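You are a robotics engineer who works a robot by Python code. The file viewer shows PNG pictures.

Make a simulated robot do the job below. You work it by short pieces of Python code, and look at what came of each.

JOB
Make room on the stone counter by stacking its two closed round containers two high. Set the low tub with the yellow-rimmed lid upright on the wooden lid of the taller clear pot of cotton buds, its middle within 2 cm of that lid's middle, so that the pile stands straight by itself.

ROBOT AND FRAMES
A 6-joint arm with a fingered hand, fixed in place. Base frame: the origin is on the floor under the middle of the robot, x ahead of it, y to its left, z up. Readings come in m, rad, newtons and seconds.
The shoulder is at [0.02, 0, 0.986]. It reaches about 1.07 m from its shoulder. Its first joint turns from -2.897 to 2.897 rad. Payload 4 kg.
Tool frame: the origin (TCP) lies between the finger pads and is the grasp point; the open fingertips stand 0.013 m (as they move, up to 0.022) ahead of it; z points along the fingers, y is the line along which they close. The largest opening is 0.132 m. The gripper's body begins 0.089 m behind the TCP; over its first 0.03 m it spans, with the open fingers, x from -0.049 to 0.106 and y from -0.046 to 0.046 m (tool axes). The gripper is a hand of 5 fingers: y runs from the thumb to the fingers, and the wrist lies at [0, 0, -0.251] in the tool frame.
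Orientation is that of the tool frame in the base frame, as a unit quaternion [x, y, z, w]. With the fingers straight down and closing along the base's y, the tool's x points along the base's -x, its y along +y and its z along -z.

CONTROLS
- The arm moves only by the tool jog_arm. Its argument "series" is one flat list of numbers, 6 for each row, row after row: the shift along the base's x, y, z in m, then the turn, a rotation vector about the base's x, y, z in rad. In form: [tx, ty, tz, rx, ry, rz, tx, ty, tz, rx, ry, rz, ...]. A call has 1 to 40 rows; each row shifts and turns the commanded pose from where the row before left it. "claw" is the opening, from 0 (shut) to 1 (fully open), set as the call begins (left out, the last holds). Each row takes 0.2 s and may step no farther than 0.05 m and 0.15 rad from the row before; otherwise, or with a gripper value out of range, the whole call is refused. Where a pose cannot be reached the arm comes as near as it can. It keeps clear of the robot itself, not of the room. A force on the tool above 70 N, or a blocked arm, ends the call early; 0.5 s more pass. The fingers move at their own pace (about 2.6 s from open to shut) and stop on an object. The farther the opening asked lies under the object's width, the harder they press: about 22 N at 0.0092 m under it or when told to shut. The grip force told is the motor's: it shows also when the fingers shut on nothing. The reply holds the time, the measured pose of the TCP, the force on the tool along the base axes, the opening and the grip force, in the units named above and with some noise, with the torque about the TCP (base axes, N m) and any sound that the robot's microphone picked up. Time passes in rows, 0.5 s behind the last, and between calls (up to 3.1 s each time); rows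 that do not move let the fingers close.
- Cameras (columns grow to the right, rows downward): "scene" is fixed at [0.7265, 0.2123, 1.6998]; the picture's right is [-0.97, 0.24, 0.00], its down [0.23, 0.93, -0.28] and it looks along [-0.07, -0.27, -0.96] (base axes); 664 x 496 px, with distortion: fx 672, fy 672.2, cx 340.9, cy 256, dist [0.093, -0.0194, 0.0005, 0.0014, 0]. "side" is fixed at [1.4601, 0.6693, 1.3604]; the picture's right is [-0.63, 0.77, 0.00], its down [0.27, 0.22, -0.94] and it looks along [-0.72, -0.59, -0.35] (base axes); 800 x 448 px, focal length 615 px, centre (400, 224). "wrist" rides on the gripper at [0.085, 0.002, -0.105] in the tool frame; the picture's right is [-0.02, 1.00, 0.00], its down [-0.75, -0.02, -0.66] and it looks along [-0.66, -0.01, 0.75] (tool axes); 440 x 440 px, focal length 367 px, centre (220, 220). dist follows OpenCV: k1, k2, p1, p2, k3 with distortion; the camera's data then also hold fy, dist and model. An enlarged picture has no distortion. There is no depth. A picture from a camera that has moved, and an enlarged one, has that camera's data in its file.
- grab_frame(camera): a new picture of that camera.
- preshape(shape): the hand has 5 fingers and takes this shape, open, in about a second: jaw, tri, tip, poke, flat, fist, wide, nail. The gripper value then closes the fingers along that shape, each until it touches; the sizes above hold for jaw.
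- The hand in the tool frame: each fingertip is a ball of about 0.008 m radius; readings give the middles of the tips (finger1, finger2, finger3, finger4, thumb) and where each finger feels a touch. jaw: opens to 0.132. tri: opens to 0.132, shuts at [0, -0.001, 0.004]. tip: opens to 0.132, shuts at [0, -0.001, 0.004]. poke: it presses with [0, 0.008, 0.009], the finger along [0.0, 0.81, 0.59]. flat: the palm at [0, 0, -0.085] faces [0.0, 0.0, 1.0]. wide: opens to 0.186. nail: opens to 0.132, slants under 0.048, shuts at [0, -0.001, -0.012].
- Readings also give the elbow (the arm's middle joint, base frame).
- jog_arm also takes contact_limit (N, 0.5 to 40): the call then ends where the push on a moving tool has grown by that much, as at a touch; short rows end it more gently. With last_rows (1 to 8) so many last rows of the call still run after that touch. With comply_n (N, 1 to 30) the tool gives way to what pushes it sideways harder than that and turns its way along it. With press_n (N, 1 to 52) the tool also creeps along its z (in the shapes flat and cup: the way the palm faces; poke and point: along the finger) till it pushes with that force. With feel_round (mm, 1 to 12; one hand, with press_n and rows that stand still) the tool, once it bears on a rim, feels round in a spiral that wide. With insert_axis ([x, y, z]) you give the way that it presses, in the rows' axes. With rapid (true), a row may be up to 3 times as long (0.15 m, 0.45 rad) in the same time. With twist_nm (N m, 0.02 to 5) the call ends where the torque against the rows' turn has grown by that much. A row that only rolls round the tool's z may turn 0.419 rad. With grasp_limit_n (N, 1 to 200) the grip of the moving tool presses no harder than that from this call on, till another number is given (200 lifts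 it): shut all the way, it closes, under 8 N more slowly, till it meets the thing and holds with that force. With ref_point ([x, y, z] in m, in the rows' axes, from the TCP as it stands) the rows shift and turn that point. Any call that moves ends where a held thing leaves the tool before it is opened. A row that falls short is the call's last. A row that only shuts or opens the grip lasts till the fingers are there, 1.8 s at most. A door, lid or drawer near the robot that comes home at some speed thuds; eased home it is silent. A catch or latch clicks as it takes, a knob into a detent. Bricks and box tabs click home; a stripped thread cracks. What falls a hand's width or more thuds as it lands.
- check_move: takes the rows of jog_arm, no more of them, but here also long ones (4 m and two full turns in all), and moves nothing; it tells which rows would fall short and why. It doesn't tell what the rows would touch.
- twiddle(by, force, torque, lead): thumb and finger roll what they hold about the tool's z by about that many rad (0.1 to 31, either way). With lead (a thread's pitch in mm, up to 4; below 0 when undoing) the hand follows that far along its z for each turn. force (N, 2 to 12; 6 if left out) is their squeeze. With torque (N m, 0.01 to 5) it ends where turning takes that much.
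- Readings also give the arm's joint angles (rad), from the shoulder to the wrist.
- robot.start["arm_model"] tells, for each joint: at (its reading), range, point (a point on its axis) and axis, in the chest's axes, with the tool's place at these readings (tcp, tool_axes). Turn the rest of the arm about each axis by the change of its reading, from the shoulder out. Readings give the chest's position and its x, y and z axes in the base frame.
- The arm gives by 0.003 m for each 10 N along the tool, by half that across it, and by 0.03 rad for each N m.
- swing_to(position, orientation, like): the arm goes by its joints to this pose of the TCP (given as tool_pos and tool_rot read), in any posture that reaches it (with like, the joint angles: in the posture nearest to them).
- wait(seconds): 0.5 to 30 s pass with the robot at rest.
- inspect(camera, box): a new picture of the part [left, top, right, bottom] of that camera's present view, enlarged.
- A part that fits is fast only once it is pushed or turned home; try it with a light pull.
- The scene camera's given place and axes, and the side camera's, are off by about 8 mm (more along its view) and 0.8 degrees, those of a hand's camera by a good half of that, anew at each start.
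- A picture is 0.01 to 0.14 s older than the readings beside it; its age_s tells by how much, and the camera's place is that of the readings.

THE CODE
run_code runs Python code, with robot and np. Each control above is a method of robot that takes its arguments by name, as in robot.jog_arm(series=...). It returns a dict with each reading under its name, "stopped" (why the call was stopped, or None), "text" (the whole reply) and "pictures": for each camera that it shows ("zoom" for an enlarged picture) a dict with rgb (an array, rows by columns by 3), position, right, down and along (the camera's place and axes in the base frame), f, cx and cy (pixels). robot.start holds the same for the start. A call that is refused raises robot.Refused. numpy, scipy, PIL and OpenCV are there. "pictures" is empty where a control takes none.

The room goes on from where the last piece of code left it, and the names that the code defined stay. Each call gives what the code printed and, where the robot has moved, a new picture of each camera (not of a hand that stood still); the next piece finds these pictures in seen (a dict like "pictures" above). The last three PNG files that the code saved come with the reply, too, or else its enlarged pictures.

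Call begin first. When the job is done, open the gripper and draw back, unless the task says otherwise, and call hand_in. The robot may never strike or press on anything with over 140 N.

Request:
begin()

```text
The code runs in /workdir/runs/start0.
t: 0.0
tool_pos: [0.5612, 0.1001, 1.1234]
tool_rot: [0.0, 1.0, 0.0, 0.0]
force: [-0.8, -0.4, -0.7]
torque: [-0.01, 0.0, 0.0]
gripper_width: 0.1317
grip_force: 0.2
shape: jaw
fingertips: [[0.0351, 0.0733, 0.0047], [0.0118, 0.0745, 0.0047], [-0.0117, 0.074, 0.0053], [-0.0352, 0.0738, 0.0043], [0.0004, -0.0761, 0.0027]]
joint angles: [-0.182, 0.346, 0.0, 1.403, -0.002, 1.393, -1.389]
elbow: [0.2093, 0.0345, 1.3998]
chest position: [0.0011, 0.0004, 0.9853]
chest axes: [[1.0, 0.0, 0.0], [0.0, 1.0, 0.0], [0.0, 0.0, 1.0]]
at 0 s; pictures: scene, wrist, side
```

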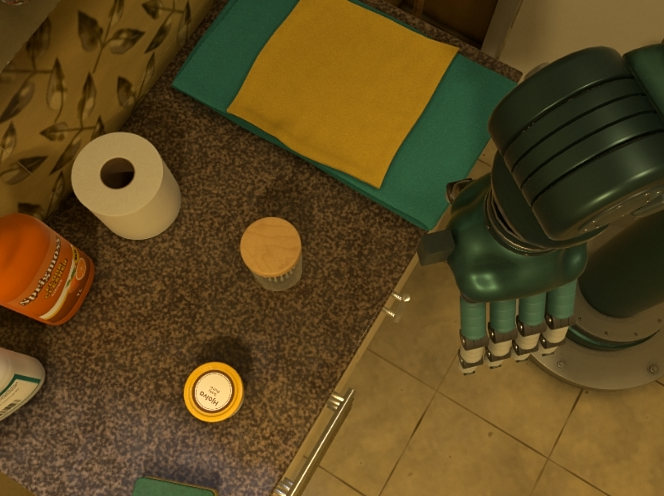

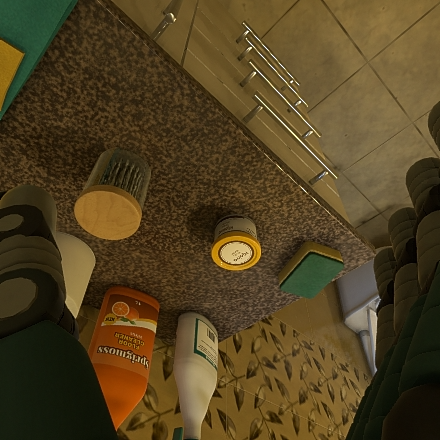

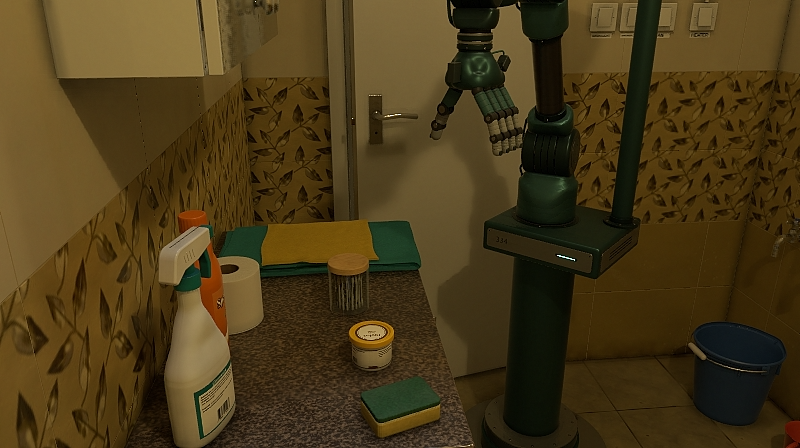

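```python
import numpy as np, cv2
from PIL import Image
s=robot.start
for k,v in s.items():
    if k!='pictures': print(k, v if k!='text' else '')
for k,p in s['pictures'].items():
    print(k,{a:(b if a!='rgb' else b.shape) for a,b in p.items()})
r1=robot.inspect(camera='scene',box=[160,190,340,440])
r2=robot.inspect(camera='side',box=[290,235,450,395])
r3=robot.inspect(camera='wrist',box=[60,110,290,300])
for r in (r1,r2,r3):
    for k,p in r['pictures'].items():
        print(k,{a:(b if a!='rgb' else b.shape) for a,b in p.items()})
```

```text
stopped None
text 
t 0.0
tool_pos [0.5612, 0.1001, 1.1234]
tool_rot [0.0, 1.0, 0.0, 0.0]
force [-0.8, -0.4, -0.7]
torque [-0.01, 0.0, 0.0]
gripper_width 0.1317
grip_force 0.2
shape jaw
fingertips [[0.0351, 0.0733, 0.0047], [0.0118, 0.0745, 0.0047], [-0.0117, 0.074, 0.0053], [-0.0352, 0.0738, 0.0043], [0.0004, -0.0761, 0.0027]]
joint angles [-0.182, 0.346, 0.0, 1.403, -0.002, 1.393, -1.389]
elbow [0.2093, 0.0345, 1.3998]
chest position [0.0011, 0.0004, 0.9853]
chest axes [[1.0, 0.0, 0.0], [0.0, 1.0, 0.0], [0.0, 0.0, 1.0]]
arm_model {'at': [-0.18117, 0.34575, 0.0, 1.40412, -0.00105, 1.3919, -1.38876], 'range': [[-2.86234, 2.86234], [-1.46608, 2.05949], [0.0, 0.0], [0.03491, 2.56563], [-1.46608, 1.46608], [-2.00713, 2.00713], [-3.00197, 3.00197]], 'point': [[0.02, 0.0, -0.1761], [0.02, 0.0, 0.0], [0.0655, 0.0083, 0.1283], [0.2089, 0.0346, 0.4141], [0.4804, 0.0843, 0.4052], [0.5618, 0.0993, 0.3902], [0.5618, 0.0993, 0.3202]], 'axis': [[0.0, 0.0, -1.0], [-0.1801, 0.9836, 0.0], [0.0, 0.0, 0.0], [-0.1801, 0.9836, 0.0], [-0.1751, -0.0321, -0.984], [-0.1811, 0.9835, 0.0002], [-0.0002, 0.0002, -1.0]], 'slides': [False, False, False, False, False, False, False], 'tcp': [0.5617, 0.0993, 0.1389], 'tool_axes': [[-1.0, 0.0, 0.0002], [0.0, 1.0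, 0.0002], [-0.0002, 0.0002, -1.0]]}
scene {'position': array([0.7265, 0.2123, 1.6998]), 'right': array([-0.9717,  0.2361,  0.    ]), 'down': array([ 0.2266,  0.9324, -0.2814]), 'along': array([-0.0664, -0.2735, -0.9596]), 'f': 672.0, 'cx': 340.9, 'cy': 256.0, 'fy': 672.2, 'dist': array([ 0.093 , -0.0194,  0.0005,  0.0014,  0.    ]), 'model': 'radial', 'age_s': 0.09, 'rgb': (496, 664, 3)}
wrist {'position': array([0.477 , 0.1028, 1.2284]), 'right': array([ 0.0212,  0.9998, -0.    ]), 'down': array([ 0.7529, -0.0159,  0.6579]), 'along': array([ 0.6578, -0.014 , -0.7531]), 'f': 367.1, 'cx': 220.0, 'cy': 220.0, 'age_s': 0.104, 'rgb': (440, 440, 3)}
side {'position': array([1.4601, 0.6693, 1.3604]), 'right': array([-0.6323,  0.7747,  0.    ]), 'down': array([ 0.2743,  0.2239, -0.9352]), 'along': array([-0.7245, -0.5913, -0.3541]), 'f': 615.4, 'cx': 400.0, 'cy': 224.0, 'age_s': 0.096, 'rgb': (448, 800, 3)}
zoom {'position': array([0.7265, 0.2123, 1.6998]), 'right': array([-0.9717,  0.2361,  0.    ]), 'down': array([ 0.2266,  0.9324, -0.2814]), 'along': array([-0.0664, -0.2735, -0.9596]), 'f': 1346.3, 'cx': 512.9, 'cy': 132.1, 'age_s': 0.09, 'rgb': (498, 664, 3)}
zoom {'position': array([1.4601, 0.6693, 1.3604]), 'right': array([-0.6323,  0.7747,  0.    ]), 'down': array([ 0.2743,  0.2239, -0.9352]), 'along': array([-0.7245, -0.5913, -0.3541]), 'f': 1723.2, 'cx': 484.0, 'cy': -30.8, 'age_s': 0.096, 'rgb': (448, 800, 3)}
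zoom {'position': array([0.477 , 0.1028, 1.2284]), 'right': array([ 0.0212,  0.9998, -0.    ]), 'down': array([ 0.7529, -0.0159,  0.6579]), 'along': array([ 0.6578, -0.014 , -0.7531]), 'f': 702.2, 'cx': 306.1, 'cy': 248.7, 'age_s': 0.104, 'rgb': (440, 440, 3)}
at 0 s; pictures: 002_zoom.png, 003_zoom.png, 004_zoom.png
```

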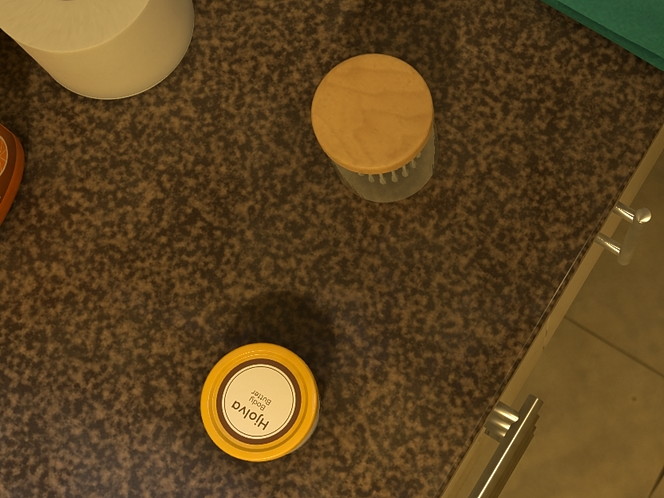

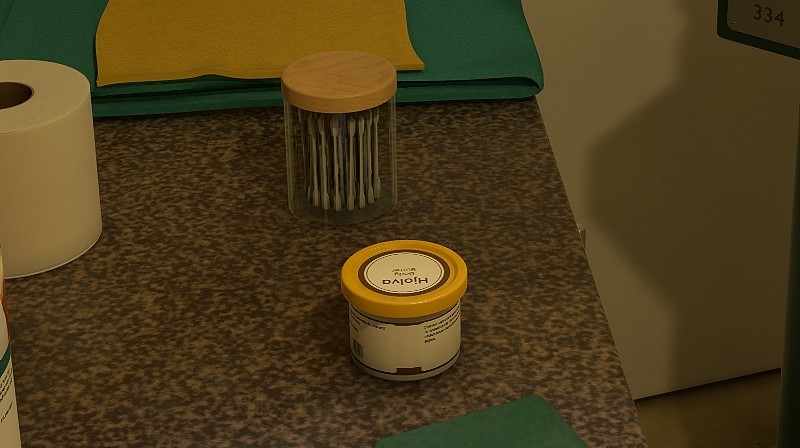

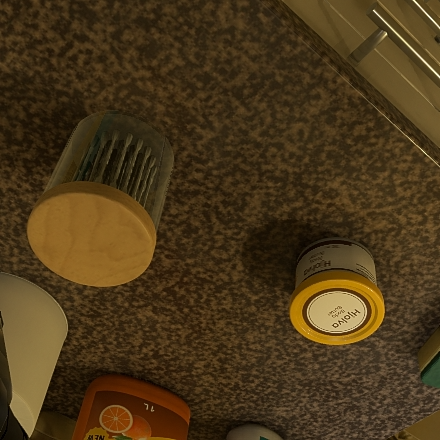

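```python
def ray(p,u,v):
    if 'dist' in p and p.get('dist') is not None:
        K=np.array([[p['f'],0,p['cx']],[0,p.get('fy',p['f']),p['cy']],[0,0,1]])
        x,y=cv2.undistortPoints(np.array([[[u,v]]],float),K,np.array(p['dist']))[0,0]
    else:
        x,y=(u-p['cx'])/p['f'],(v-p['cy'])/p['f']
    d=np.array(p['along'])+x*np.array(p['right'])+y*np.array(p['down'])
    return np.array(p['position']),d/np.linalg.norm(d)
def tri(rs):
    A=np.zeros((3,3));b=np.zeros(3)
    for o,d in rs:
        M=np.eye(3)-np.outer(d,d);A+=M;b+=M@o
    x=np.linalg.solve(A,b)
    return x,[np.round(np.linalg.norm(np.cross(x-o,d)),4) for o,d in rs]
def onz(p,u,v,z):
    o,d=ray(p,u,v);return o+d*(z-o[2])/d[2]
def proj(p,X):
    X=np.atleast_2d(X)-p['position']
    c=np.stack([X@p['right'],X@p['down'],X@p['along']],1)
    x=c[:,0]/c[:,2];y=c[:,1]/c[:,2]
    if p.get('dist') is not None:
        k1,k2,p1,p2,k3=p['dist'];r2=x*x+y*y;g=1+k1*r2+k2*r2**2+k3*r2**3
        x,y=x*g+2*p1*x*y+p2*(r2+2*x*x),y*g+p1*(r2+2*y*y)+2*p2*x*y
    return np.stack([x*p['f']+p['cx'],y*p.get('fy',p['f'])+p['cy']],1)
Z1,Z2,Z3=[r['pictures']['zoom'] for r in (r1,r2,r3)]
for name,pts in dict(tub=[(259,401),(405,272),(337,312)],pot=[(372.5,111),(339,73),(91,239)]).items():
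    rs=[ray(p,*q) for p,q in zip((Z1,Z2,Z3),pts)]
    print(name,tri(rs))
    for i,j in((0,1),(0,2),(1,2)): print('  ',i,j,tri([rs[i],rs[j]]))
```

```text
tub (array([0.85354798, 0.11296286, 0.87232909]), [np.float64(0.0093), np.float64(0.0043), np.float64(0.0052)])
   0 1 (array([0.8543244 , 0.11064833, 0.87347   ]), [np.float64(0.0067), np.float64(0.0067)])
   0 2 (array([0.85796152, 0.11105209, 0.86693837]), [np.float64(0.0069), np.float64(0.0069)])
   1 2 (array([0.85059793, 0.11693432, 0.87220344]), [np.float64(0.0007), np.float64(0.0007)])
pot (array([ 0.74765831, -0.03674079,  0.91132932]), [np.float64(0.0098), np.float64(0.0046), np.float64(0.0061)])
   0 1 (array([ 0.74819501, -0.03916866,  0.91348548]), [np.float64(0.007), np.float64(0.007)])
   0 2 (array([ 0.75342239, -0.04209351,  0.90088523]), [np.float64(0.0069), np.float64(0.0069)])
   1 2 (array([ 0.7447288 , -0.03168896,  0.91143883]), [np.float64(0.0014), np.float64(0.0014)])
at 0 s; pictures: none, as the robot has not moved
```

```python
from scipy.spatial.transform import Rotation as Rot
state={'pos':np.array(robot.start['tool_pos']),'rot':Rot.from_quat(robot.start['tool_rot'])}
cmd={'pos':np.array([0.5617,0.0993,1.1242]),'rot':Rot.from_quat([0,1,0,0])}
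def show(r):
    print({k:r.get(k) for k in ('stopped','t','tool_pos','tool_rot','force','torque','gripper_width','grip_force','joint angles')})
def rows_to(p0,R0,p1,R1,step=0.03,rstep=0.1):
    d=np.array(p1)-p0; rv=(R1*R0.inv()).as_rotvec()
    n=int(max(1,np.ceil(np.linalg.norm(d)/step),np.ceil(np.linalg.norm(rv)/rstep)))
    return [float(x) for x in np.tile(np.r_[d/n,rv/n],n)]
def go(p1,R1=None,step=0.03,rstep=0.1,**kw):
    R1=state['rot'] if R1 is None else R1
    r=robot.jog_arm(series=rows_to(state['pos'],state['rot'],p1,R1,step,rstep),**kw)
    upd(r);return r
def upd(r):
    state['pos']=np.array(r['tool_pos']);state['rot']=Rot.from_quat(r['tool_rot']);show(r)
DOWN=Rot.from_quat([0,1,0,0])
def yaw(a): return Rot.from_rotvec([0,0,np.radians(a)])*DOWN
views=[]
print(robot.check_move(series=rows_to(state['pos'],state['rot'],[0.853,0.114,0.85],DOWN,1))['text'])
r=go([0.72,0.04,1.04],DOWN)
print(r['text'])
views.append(robot.grab_frame(camera='wrist')['pictures']['wrist'])
```

```text
would fall short: row 1 (row 1: the arm is stretched; short by 0.053 m and 0.0 rad; no clear posture reaches the last pose from here; it does with the tool turned by [0.367, -0.367, 0.0] rad about the base axes)
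fingertips at the last pose, as now bent (base frame): [[0.819, 0.187, 0.846], [0.842, 0.187, 0.846], [0.866, 0.187, 0.846], [0.889, 0.187, 0.846], [0.854, 0.037, 0.848]]
{'stopped': None, 't': 1.9, 'tool_pos': [0.7202, 0.038, 1.0418], 'tool_rot': [0.0, 1.0, 0.0, -0.001], 'force': [0.4, -0.1, -0.6], 'torque': [-0.06, 0.0, -0.01], 'gripper_width': 0.1317, 'grip_force': 0.0, 'joint angles': [-0.054, 0.759, 0.0, 0.908, -0.007, 1.475, -1.51]}
t: 1.9
tool_pos: [0.7202, 0.038, 1.0418]
tool_rot: [0.0, 1.0, 0.0, -0.001]
force: [0.4, -0.1, -0.6]
torque: [-0.06, 0.0, -0.01]
gripper_width: 0.1317
grip_force: 0.0
shape: jaw
fingertips: [[0.0351, 0.0733, 0.0047], [0.0118, 0.0745, 0.0047], [-0.0117, 0.074, 0.0053], [-0.0352, 0.0738, 0.0043], [0.0004, -0.0761, 0.0027]]
joint angles: [-0.054, 0.759, 0.0, 0.908, -0.007, 1.475, -1.51]
elbow: [0.3631, 0.0171, 1.2867]
joints allow a turn about the tool's z of: [4.538, -1.571]
chest position: [0.0011, 0.0004, 0.9853]
chest axes: [[1.0, 0.0, 0.0], [0.0, 1.0, 0.0], [0.0, 0.0, 1.0]]
at 2 s; pictures: scene, wrist, side
```

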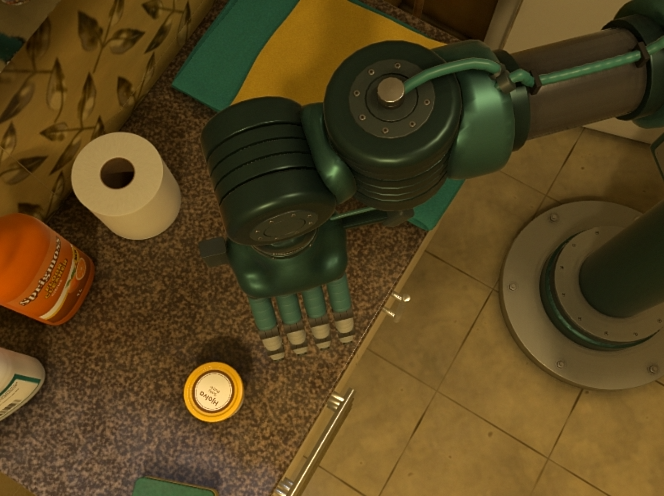

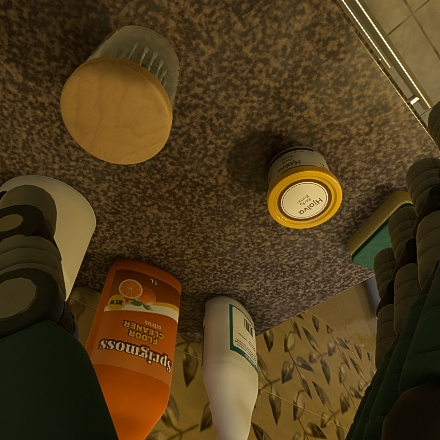

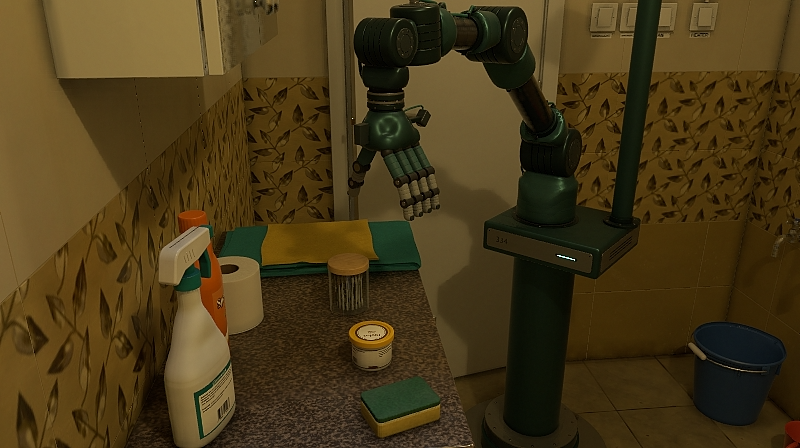

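```python
def pose(lean,yw):
    return Rot.from_rotvec([0,0,np.radians(yw)])*Rot.from_rotvec([0,-np.radians(lean),0])*DOWN
print(pose(20,0).as_matrix().round(3))
for lean in (12,15,18,20,25):
    for tgt in ([0.853,0.114,0.845],[0.853,0.114,0.98]):
        print(lean,tgt,robot.check_move(series=rows_to(state['pos'],state['rot'],tgt,pose(lean,8),1,3))['text'].split('\n')[0])
z=robot.inspect(camera='wrist',box=[50,10,200,170])['pictures']['zoom']; zp=[z]
z=robot.inspect(camera='wrist',box=[245,125,365,245])['pictures']['zoom']; zt=[z]
sc=robot.start['pictures']['scene'];sd=robot.start['pictures']['side'];w0=robot.start['pictures']['wrist']
print('sponge',[onz(sd,u,v,0.85).round(3) for u,v in [(361,393),(421,377),(440,400),(379,420)]])
print('sponge',[onz(w0,u,v,0.85).round(3) for u,v in [(280,290),(310,251),(344,262),(310,298)]])
print('sponge',[onz(sc,u,v,0.85).round(3) for u,v in [(137,478),(215,489)]])
```

```text
[[-0.94   0.     0.342]
 [ 0.     1.     0.   ]
 [-0.342  0.    -0.94 ]]
12 [0.853, 0.114, 0.845] every row is in reach
12 [0.853, 0.114, 0.98] would fall short: row 1 (row 1: the arm is stretched; short by 0.019 m and 0.035 rad; no clear posture reaches the last pose from here; it does with the tool turned by [0.035, -0.262, 0.0] rad about the base axes)
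15 [0.853, 0.114, 0.845] every row is in reach
15 [0.853, 0.114, 0.98] every row is in reach
18 [0.853, 0.114, 0.845] every row is in reach
18 [0.853, 0.114, 0.98] every row is in reach
20 [0.853, 0.114, 0.845] every row is in reach
20 [0.853, 0.114, 0.98] every row is in reach
25 [0.853, 0.114, 0.845] every row is in reach
25 [0.853, 0.114, 0.98] every row is in reach
sponge [array([0.951, 0.186, 0.85 ]), array([0.87 , 0.226, 0.85 ]), array([0.896, 0.278, 0.85 ]), array([0.978, 0.242, 0.85 ])]
sponge [array([0.962, 0.191, 0.85 ]), array([0.871, 0.227, 0.85 ]), array([0.896, 0.282, 0.85 ]), array([0.985, 0.243, 0.85 ])]
sponge [array([0.967, 0.179, 0.85 ]), array([0.88 , 0.214, 0.85 ])]
at 2 s; pictures: scene, wrist, side, 019_zoom.png, 020_zoom.png
```

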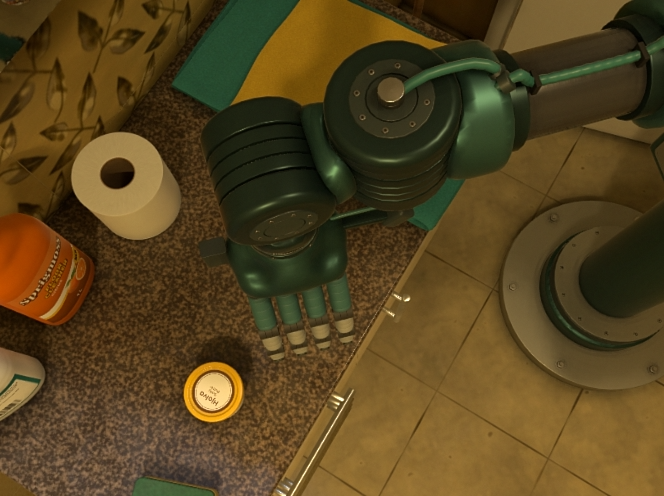

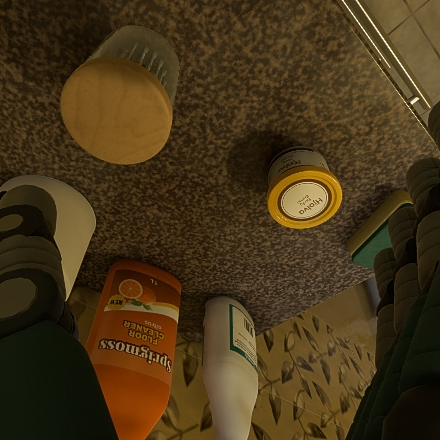

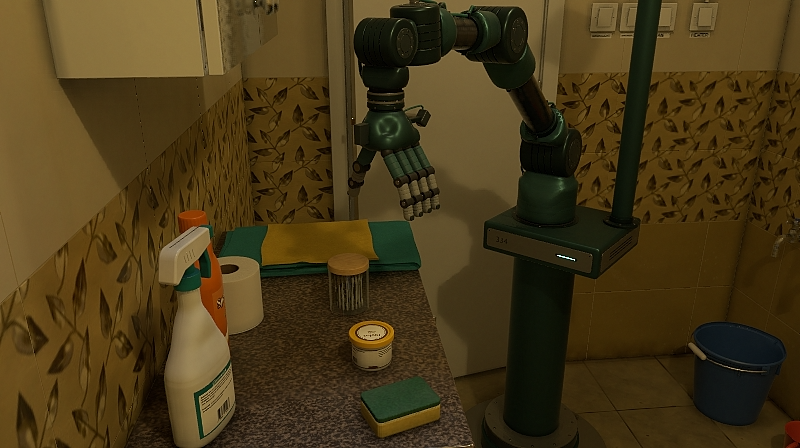

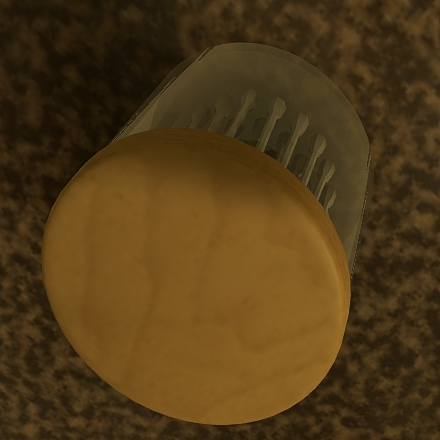

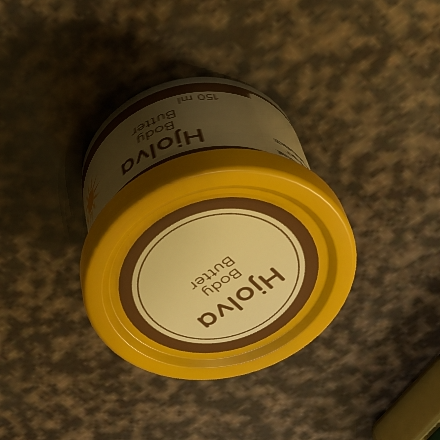

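```python
G=pose(16,0)
def zoom_at(X,half=0.06,cam='wrist'):
    p=robot.grab_frame(camera=cam)['pictures'][cam]
    u,v=proj(p,X)[0]; h=half*p['f']/((np.array(X)-p['position'])@p['along'])
    H,W=p['rgb'].shape[:2]
    box=[int(max(0,u-h)),int(max(0,v-h)),int(min(W,u+h)),int(min(H,v+h))]
    return p,robot.inspect(camera=cam,box=box)['pictures']['zoom']
r=go([0.72,-0.035,1.0],G)
p,z=zoom_at([0.747,-0.035,0.885],0.07); views.append(p); zp.append(z)
r=go([0.815,0.114,0.98],G)
p,z=zoom_at([0.853,0.114,0.86]); views.append(p); zt.append(z)
```

```text
{'stopped': None, 't': 3.0, 'tool_pos': [0.721, -0.0344, 0.9993], 'tool_rot': [0.0, 0.99, 0.0, 0.142], 'force': [0.0, 0.1, 0.4], 'torque': [-0.02, 0.0, -0.03], 'gripper_width': 0.1317, 'grip_force': 0.0, 'joint angles': [0.058, 0.588, 0.0, 1.379, -0.026, 0.89, -1.607]}
{'stopped': None, 't': 4.7, 'tool_pos': [0.8119, 0.1132, 0.979], 'tool_rot': [0.001, 0.99, -0.001, 0.138], 'force': [-0.1, 0.6, -0.3], 'torque': [-0.02, 0.02, -0.02], 'gripper_width': 0.1317, 'grip_force': 0.0, 'joint angles': [-0.169, 0.873, 0.0, 0.883, 0.11, 1.108, -1.504]}
at 5 s; pictures: scene, wrist, side, 024_zoom.png, 027_zoom.png
```

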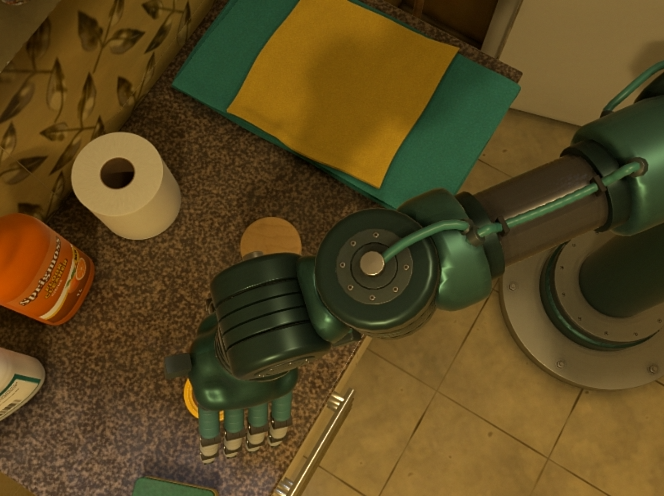

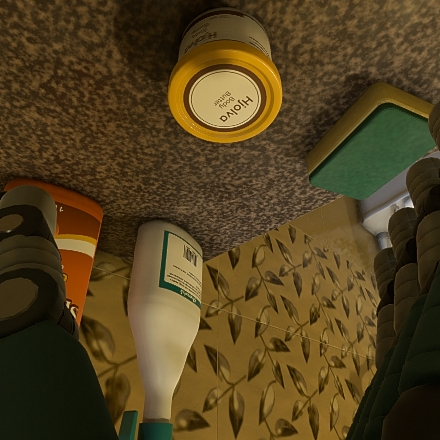

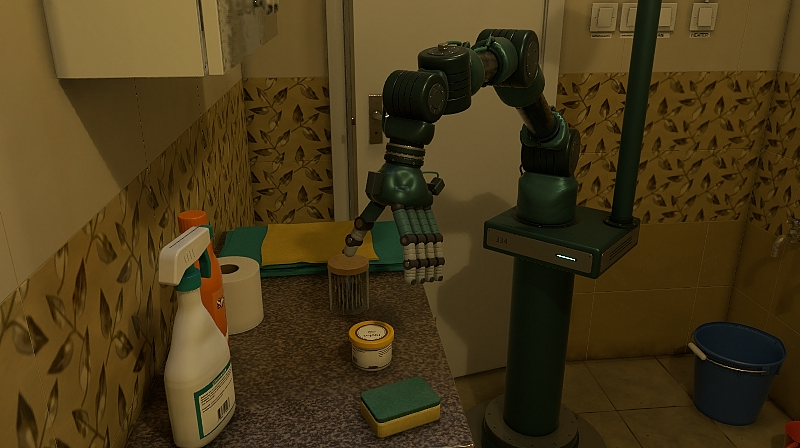

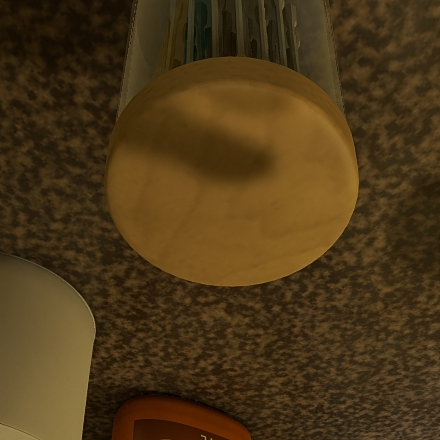

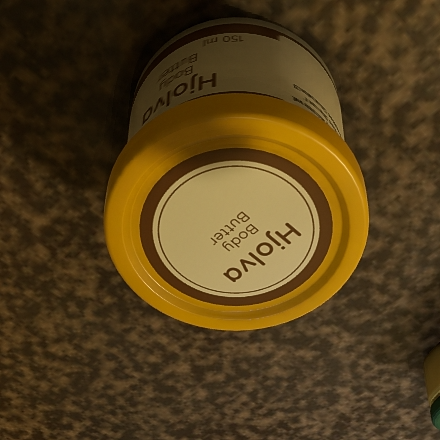

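```python
from scipy.optimize import least_squares
import pickle
def mask_of(p,seed,thr):
    im=cv2.GaussianBlur(p['rgb'],(0,0),1.0).astype(float)
    m=((im[...,0]-im[...,2])>thr).astype(np.uint8)
    m=cv2.morphologyEx(m,cv2.MORPH_OPEN,np.ones((7,7),np.uint8))
    cs,_=cv2.findContours(m,cv2.RETR_EXTERNAL,cv2.CHAIN_APPROX_NONE)
    best=[c for c in cs if cv2.pointPolygonTest(cv2.convexHull(c),(float(seed[0]),float(seed[1])),False)>0]
    c=max(best,key=cv2.contourArea)
    return c[:,0,:].astype(float)+0.5
ang=np.linspace(0,2*np.pi,180,endpoint=False)
def circ(x,y,z,r): return np.c_[x+r*np.cos(ang),y+r*np.sin(ang),np.full_like(ang,z)]
def lid_hull(p,q):
    x,y,z,r,h=q
    P=np.r_[circ(x,y,z,r-0.001),circ(x,y,z-0.001,r),circ(x,y,z-h,r)]
    return cv2.convexHull(proj(p,P).astype(np.float32))
def fit(obs,q0):
    def res(q):
        out=[]
        for p,c in obs:
            H=lid_hull(p,q); d=(np.array(q[:3])-p['position'])@p['along']
            out+= [cv2.pointPolygonTest(H,(float(a),float(b)),True)*d/p['f']*1000 for a,b in c[::max(1,len(c)//80)]]
        return np.array(out)
    s=least_squares(res,q0,loss='soft_l1',f_scale=0.4,diff_step=None,x_scale=0.001,jac=lambda q:np.stack([(res(q+e)-res(q-e))/4e-4 for e in np.eye(5)*2e-4],1))
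    return s.x,np.median(np.abs(s.fun))
T0=[0.853,0.114,0.872];P0=[0.747,-0.035,0.911]
ot=[(p,mask_of(p,proj(p,T0)[0],58)) for p in [Z3]+zt]
op=[(p,mask_of(p,proj(p,P0)[0],50)) for p in [Z3]+zp]
qt,e=fit(ot,np.r_[T0,0.035,0.012]);print('tub',qt.round(4),e)
qp,e=fit(op,np.r_[P0,0.037,0.012]);print('pot',qp.round(4),e)
tiles=[]
for obs,q in((ot,qt),(op,qp)):
    row=[]
    for p,c in obs:
        im=p['rgb'].copy()
        for a,b in c[::4]: cv2.circle(im,(int(a),int(b)),1,(0,255,255),-1)
        cv2.polylines(im,[lid_hull(p,q).round().astype(np.int32)],True,(255,0,0),1)
        row.append(im)
    tiles.append(np.hstack(row))
Image.fromarray(np.vstack(tiles)).save('fit.png')
```

```text
tub [0.8513 0.1183 0.8747 0.035  0.0098] 0.4463029534408644
pot [ 0.7463 -0.0304  0.9141  0.0372  0.012 ] 0.5194781444890659
at 5 s; pictures: fit.png
```

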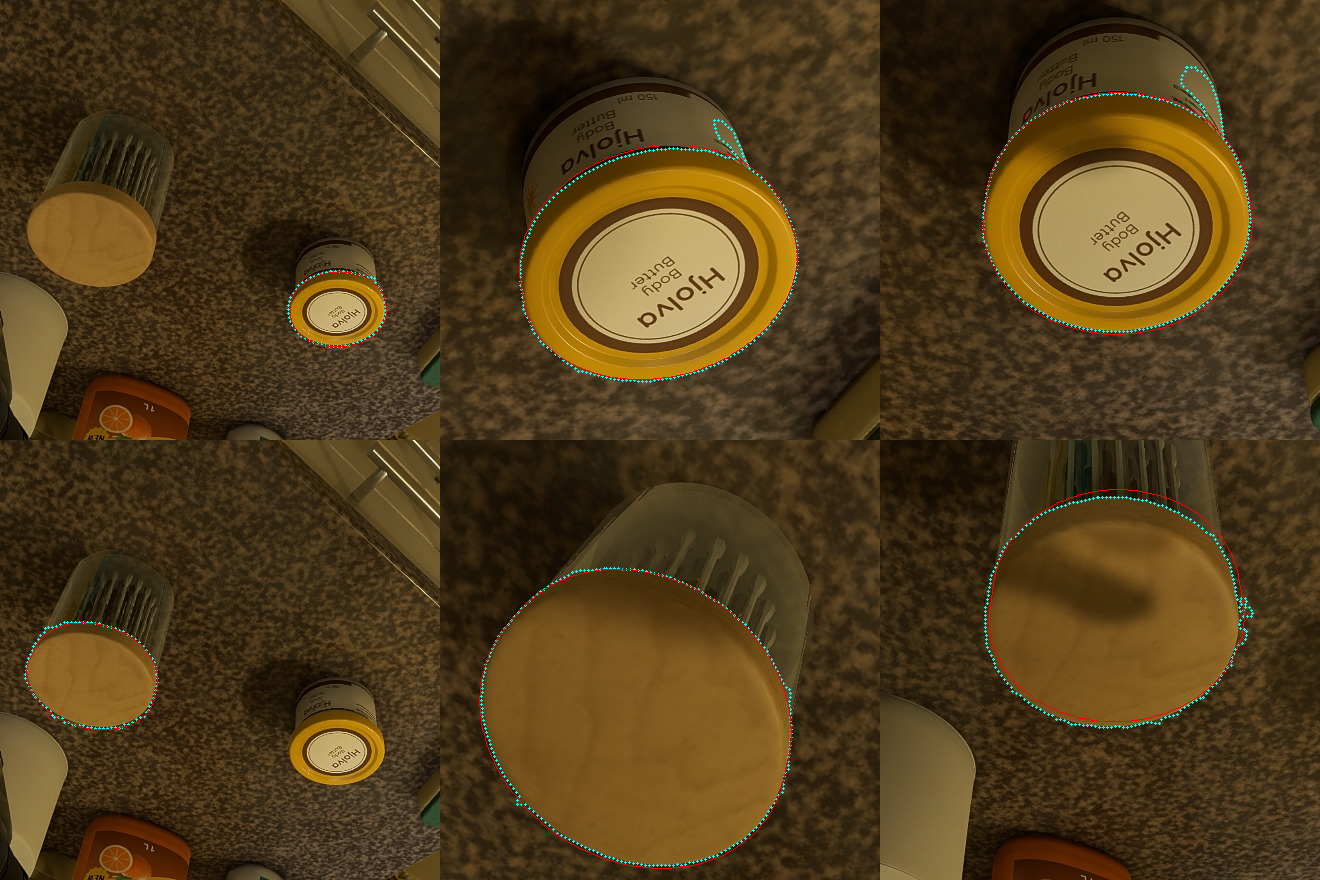

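```python
def base_z(p,u,v,c,r):
    o,d=ray(p,u,v)
    # near intersection with vertical cylinder
    a=d[:2]@d[:2];b=2*(o[:2]-c)@d[:2];cc=(o[:2]-c)@(o[:2]-c)-r*r
    t=(-b-np.sqrt(b*b-4*a*cc))/(2*a);return (o+t*d)[2]
cs=onz(Z2,405,272,0.875);print(cs)
for r_ in (0.029,0.031,0.032):
    print(r_,'side tub',base_z(Z2,406,381,cs[:2],r_),'wrist',base_z(zt[1],232,17,qt[:2],r_),base_z(zt[0],195,77,qt[:2],r_))
print('lid lower edge',base_z(Z2,405,318,cs[:2],0.035))
cp=onz(Z2,339,73,0.914);print(cp, base_z(Z2,343,224,cp[:2],0.035), base_z(zp[0],270,46,qp[:2],0.035))
print(np.linalg.norm(cs-Z2['position'])/Z2['f']*np.array([126,111]))
for X in (qt[:3],qp[:3]): print(proj(Z2,X),proj(Z1,X))
r=robot.inspect(camera='side',box=[330,305,420,385])
```

```text
[0.8540324  0.11925949 0.875     ]
0.029 side tub 0.8250556567046334 wrist 0.8197392931724843 0.8213274375686834
0.031 side tub 0.8264121369636063 wrist 0.8236546912033869 0.8247405509641621
0.032 side tub 0.827090365587437 wrist 0.8256123664001794 0.8264376384260739
lid lower edge 0.8680650397690524
[ 0.74795021 -0.03004733  0.914     ] 0.8255134025327701 0.8155747720634223
[0.06957821 0.06129509]
[[406.98141966 270.00755671]] [[274.1640673  419.57967328]]
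[[340.4025507   71.86541802]] [[387.05500855 130.88748884]]
at 5 s; pictures: 029_zoom.png
```

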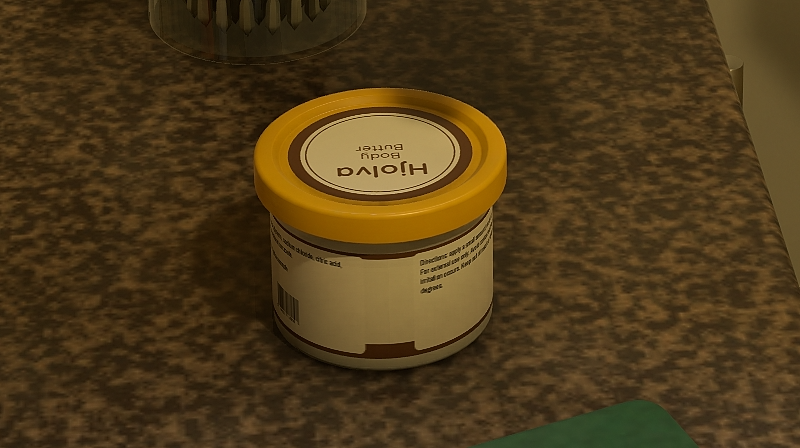

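```python
for c in (0.7,0.47):
    r=robot.jog_arm(series=[0]*6*4,claw=c);print(c,r['gripper_width'],r['fingertips'])
r=robot.preshape(shape='tri');print(r['gripper_width'],r['fingertips'])
for c in (0.7,0.47):
    r=robot.jog_arm(series=[0]*6*6,claw=c);print(c,r['gripper_width'],r['fingertips'])
upd(r)
z=robot.inspect(camera='side',box=[310,150,490,330])
```

```text
0.7 0.0914 [[0.0354, 0.0537, 0.0051], [0.0114, 0.0545, 0.0052], [-0.0124, 0.0539, 0.0051], [-0.0344, 0.0537, 0.0046], [-0.0004, -0.0564, 0.0027]]
0.47 0.0611 [[0.0349, 0.0381, 0.0051], [0.0122, 0.0384, 0.005], [-0.0127, 0.038, 0.0052], [-0.0346, 0.0382, 0.0045], [-0.0005, -0.0413, 0.0026]]
0.1319 [[0.0353, 0.1002, -0.0086], [0.0124, 0.0736, 0.0059], [-0.012, 0.0741, 0.0059], [-0.0355, 0.1002, -0.009], [0.0005, -0.0722, 0.0054]]
0.7 0.0923 [[0.0345, 0.0964, -0.0082], [0.0122, 0.0537, 0.0064], [-0.0119, 0.054, 0.0051], [-0.0353, 0.1019, -0.0104], [0.0003, -0.0559, 0.0029]]
0.47 0.0618 [[0.035, 0.1034, -0.0119], [0.0126, 0.0383, 0.0049], [-0.0122, 0.0379, 0.0045], [-0.0346, 0.1025, -0.0118], [-0.0002, -0.0412, 0.0029]]
{'stopped': None, 't': 14.7, 'tool_pos': [0.8119, 0.1129, 0.9793], 'tool_rot': [0.0, 0.99, 0.0, 0.14], 'force': [0.1, 0.0, -0.2], 'torque': [-0.01, 0.0, 0.04], 'gripper_width': 0.0618, 'grip_force': 0.0, 'joint angles': [-0.169, 0.871, 0.0, 0.888, 0.106, 1.105, -1.504]}
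at 15 s; pictures: scene, wrist, side, 035_zoom.png
```

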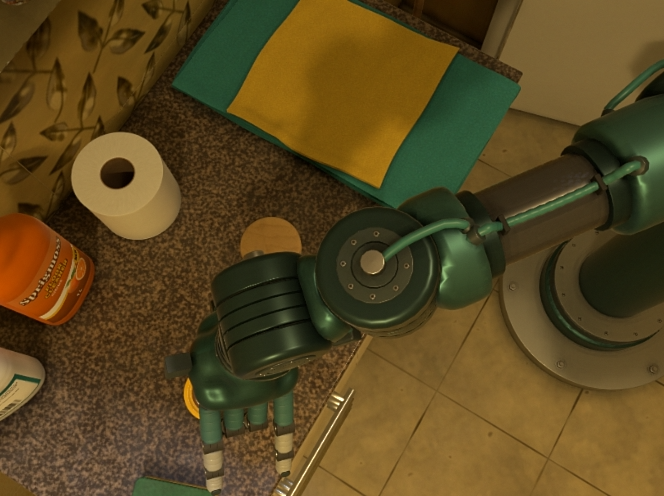

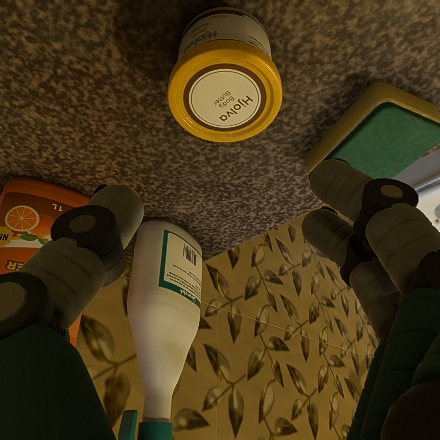

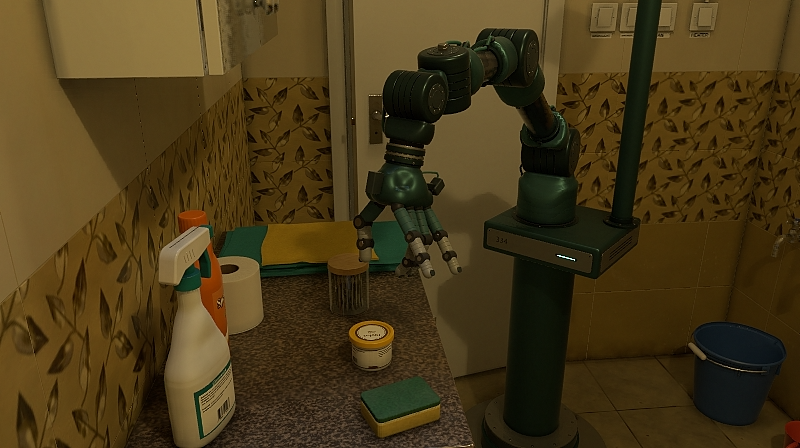

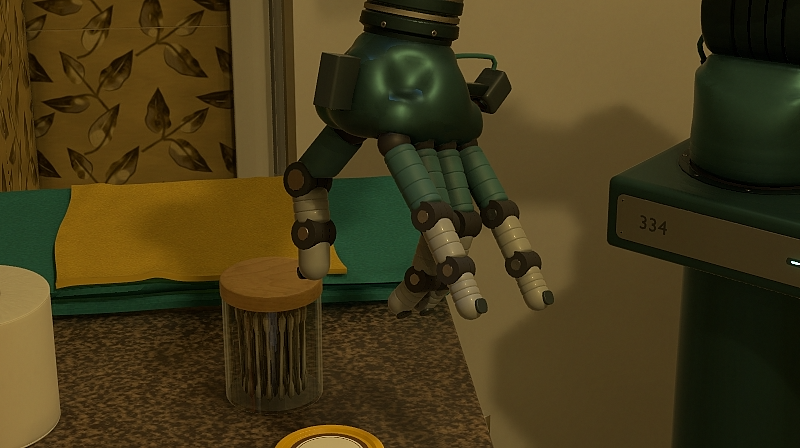

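```python
G=pose(16,15)
zt_=G.as_matrix()[:,2]
tubc=np.array([0.852,0.118,0.848])
grasp=tubc-0.004*zt_
print(grasp, robot.check_move(series=rows_to(state['pos'],state['rot'],grasp,G,1,3))['text'])
robot.jog_arm(series=[0]*6*5,claw=0.8)
r=go(grasp+[0,0,0.06],G,step=0.015)
def tips(r): return np.array(r['tool_pos'])+Rot.from_quat(r['tool_rot']).apply(np.array(r['fingertips']))
def overlay(r,fn,extra=None,cams=('wrist','side','scene')):
    T=tips(r);ims=[]
    for cam in cams:
        if cam=='wrist': p=robot.grab_frame(camera='wrist')['pictures']['wrist']
        else: _,p=zoom_at(r['tool_pos'],0.11,cam)
        im=p['rgb'].copy()
        im=(255*(im/255.)**0.7).astype(np.uint8)
        for X in T:
            u,v=proj(p,X)[0];rr=0.008*p['f']/((X-p['position'])@p['along'])
            cv2.circle(im,(int(round(u)),int(round(v))),int(round(rr)),(0,255,255),1)
        if extra is not None:
            for E in extra: cv2.polylines(im,[proj(p,E).round().astype(np.int32)],True,(255,0,0),1)
        ims.append(im)
    H=max(i.shape[0] for i in ims)
    Image.fromarray(np.hstack([np.pad(i,((0,H-i.shape[0]),(0,0),(0,0))) for i in ims])).save(fn)
print(tips(r).round(4))
overlay(r,'ov.png',[circ(*qt[:4])])
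```

```text
[0.85093502 0.11771464 0.85184505] every row is in reach
fingertips at the last pose, as now bent (base frame): [[0.791, 0.209, 0.855], [0.834, 0.153, 0.845], [0.856, 0.159, 0.851], [0.857, 0.226, 0.874], [0.865, 0.08, 0.85]]
{'stopped': None, 't': 18.5, 'tool_pos': [0.8513, 0.1189, 0.9116], 'tool_rot': [-0.126, 0.983, 0.019, 0.135], 'force': [-0.2, -0.6, -0.1], 'torque': [-0.02, 0.03, -0.04], 'gripper_width': 0.1048, 'grip_force': 0.1, 'joint angles': [-0.12, 1.056, 0.0, 0.684, -0.093, 1.133, -1.618]}
[[0.7896 0.2093 0.9152]
 [0.8264 0.1744 0.9039]
 [0.8486 0.1806 0.9098]
 [0.8546 0.2256 0.9326]
 [0.868  0.0582 0.9084]]
at 19 s; pictures: scene, wrist, side, ov.png
```

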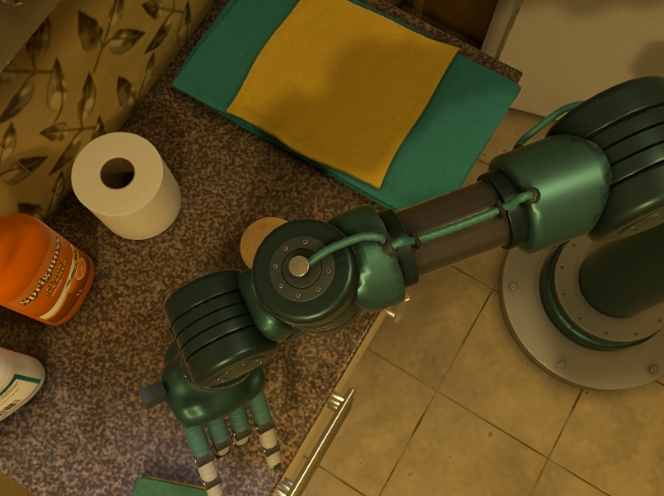

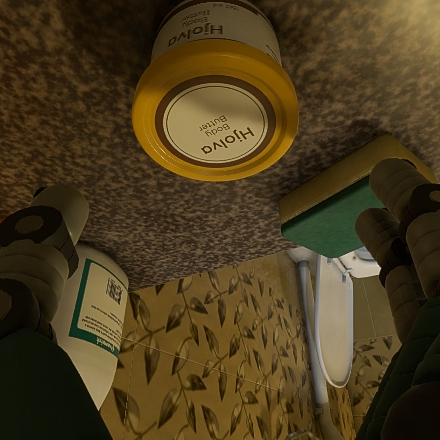

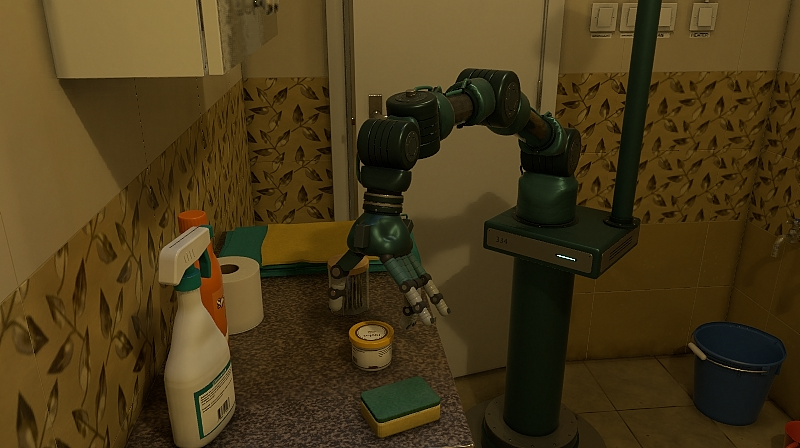

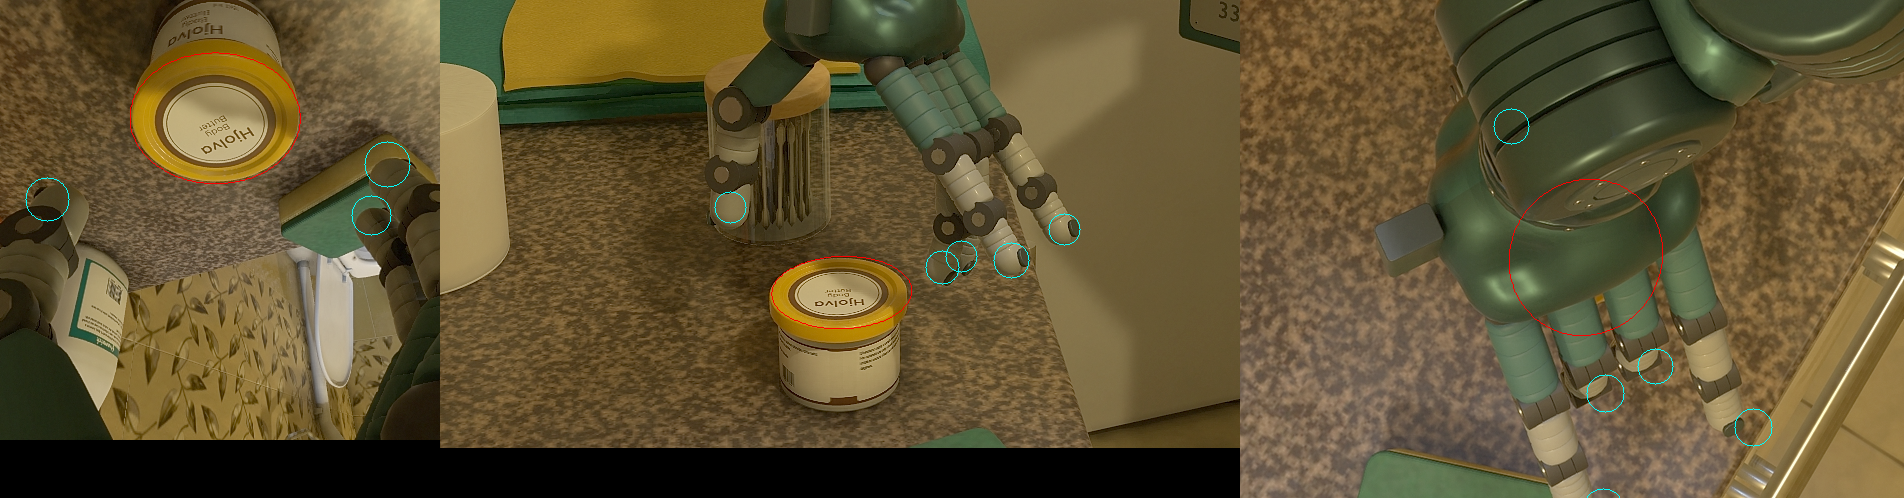

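```python
tubc=np.array([0.8505,0.1165,0.847])
grasp=tubc-0.004*zt_+0.001*G.as_matrix()[:,1]
r=go(grasp,G,step=0.008,contact_limit=5)
print(r['text']);print(tips(r).round(4))
overlay(r,'ov.png',[circ(*qt[:4])],cams=('wrist','side'))
```

```text
{'stopped': None, 't': 21.3, 'tool_pos': [0.8504, 0.116, 0.8511], 'tool_rot': [-0.131, 0.982, 0.018, 0.137], 'force': [-0.4, 0.0, -0.8], 'torque': [0.0, -0.01, 0.01], 'gripper_width': 0.1048, 'grip_force': 0.0, 'joint angles': [-0.122, 1.073, 0.0, 0.813, -0.07, 0.977, -1.651]}
t: 21.3
tool_pos: [0.8504, 0.116, 0.8511]
tool_rot: [-0.131, 0.982, 0.018, 0.137]
force: [-0.4, 0.0, -0.8]
torque: [0.0, -0.01, 0.01]
gripper_width: 0.1048
grip_force: 0.0
shape: tri
fingertips: [[0.0346, 0.1031, -0.0131], [0.0118, 0.06, 0.0049], [-0.012, 0.0604, 0.0054], [-0.0346, 0.1025, -0.0118], [0.0, -0.063, 0.0031]]
joint angles: [-0.122, 1.073, 0.0, 0.813, -0.07, 0.977, -1.651]
elbow: [0.4355, 0.0498, 1.1664]
joints allow a turn about the tool's z of: [4.538, -1.222]
chest position: [0.0011, 0.0004, 0.9853]
chest axes: [[1.0, 0.0, 0.0], [0.0, 1.0, 0.0], [0.0, 0.0, 1.0]]
[[0.7878 0.2058 0.8542]
 [0.825  0.1713 0.8431]
 [0.8471 0.1777 0.8492]
 [0.8525 0.2228 0.8719]
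 [0.8677 0.0554 0.8482]]
at 21 s; pictures: scene, wrist, side, ov.png
```

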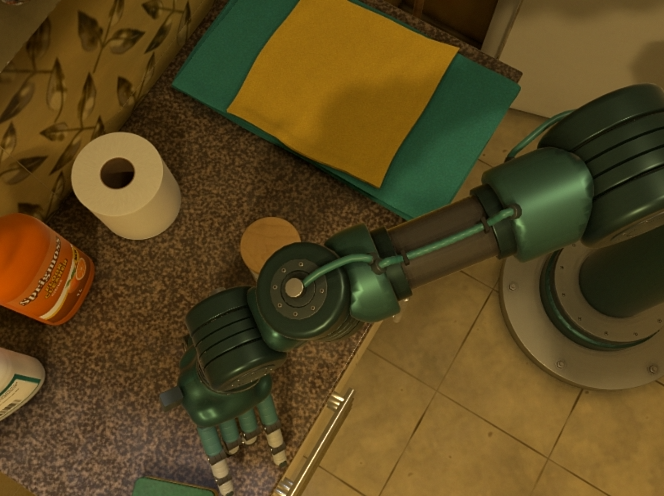

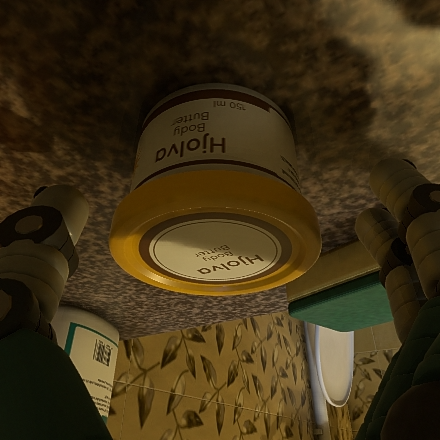

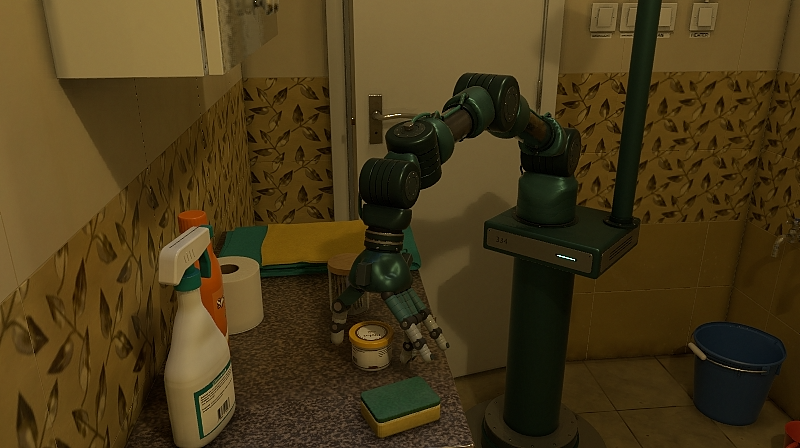

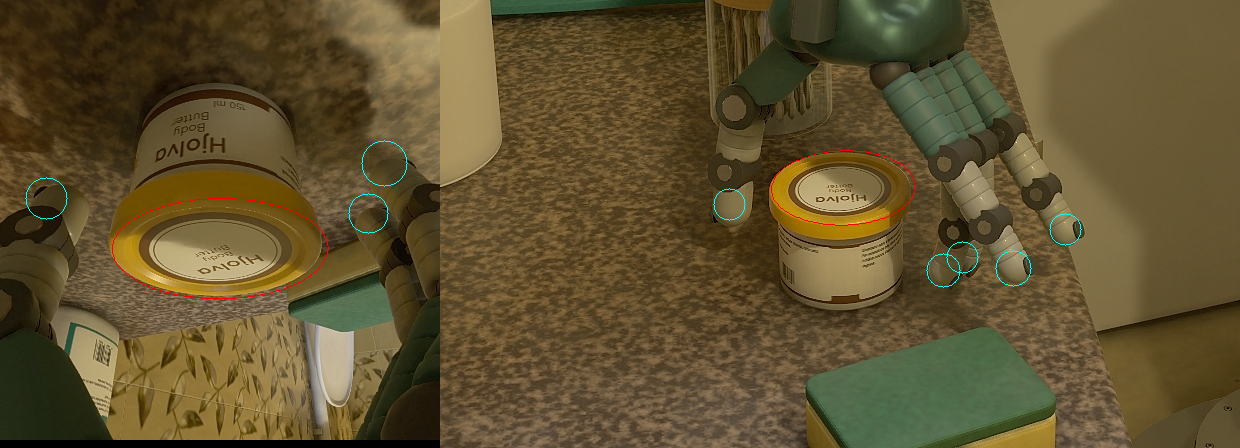

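```python
r=go(state['pos']-0.002*G.as_matrix()[:,1],G)
w_pre=robot.grab_frame(camera='wrist')['pictures']['wrist']
_,s_pre=zoom_at([0.85,0.117,0.86],0.07,'side')
r=robot.jog_arm(series=[0]*6*4,claw=0.6)
r=robot.jog_arm(series=[0]*6*10,claw=0.0,grasp_limit_n=10);upd(r)
print(r['text'])
_,s_post=zoom_at([0.85,0.117,0.86],0.07,'side')
```

```text
{'stopped': None, 't': 21.9, 'tool_pos': [0.8517, 0.1157, 0.8518], 'tool_rot': [-0.131, 0.982, 0.018, 0.137], 'force': [-0.7, 0.4, -0.7], 'torque': [0.02, 0.01, -0.01], 'gripper_width': 0.1048, 'grip_force': 0.1, 'joint angles': [-0.12, 1.075, 0.0, 0.812, -0.07, 0.979, -1.653]}
{'stopped': None, 't': 27.5, 'tool_pos': [0.8518, 0.1158, 0.8519], 'tool_rot': [-0.131, 0.982, 0.019, 0.137], 'force': [0.6, 0.1, 0.8], 'torque': [0.06, 0.01, 0.02], 'gripper_width': 0.0557, 'grip_force': 9.9, 'joint angles': [-0.119, 1.075, 0.0, 0.81, -0.073, 0.979, -1.651]}
t: 27.5
tool_pos: [0.8518, 0.1158, 0.8519]
tool_rot: [-0.131, 0.982, 0.019, 0.137]
force: [0.6, 0.1, 0.8]
mean force: [0.0, 0.36, 0.01]
torque: [0.06, 0.01, 0.02]
gripper_width: 0.0557
grip_force: 9.9
shape: tri
fingertips: [[0.0349, 0.0775, 0.0043], [0.0121, 0.0335, 0.0044], [-0.0116, 0.0301, 0.005], [-0.0345, 0.0774, 0.0047], [-0.0005, -0.0428, 0.0029]]
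touch: [-, [0.0097, 0.0293, 0.0057], [-0.0091, 0.0253, 0.004], -, [0.0001, -0.0344, -0.0039]]
joint angles: [-0.119, 1.075, 0.0, 0.81, -0.073, 0.979, -1.651]
elbow: [0.4342, 0.0492, 1.164]
joints allow a turn about the tool's z of: [4.538, -1.222]
chest position: [0.0011, 0.0004, 0.9853]
chest axes: [[1.0, 0.0, 0.0], [0.0, 1.0, 0.0], [0.0, 0.0, 1.0]]
at 28 s; pictures: scene, wrist, side, 054_zoom.png, 058_zoom.png
```

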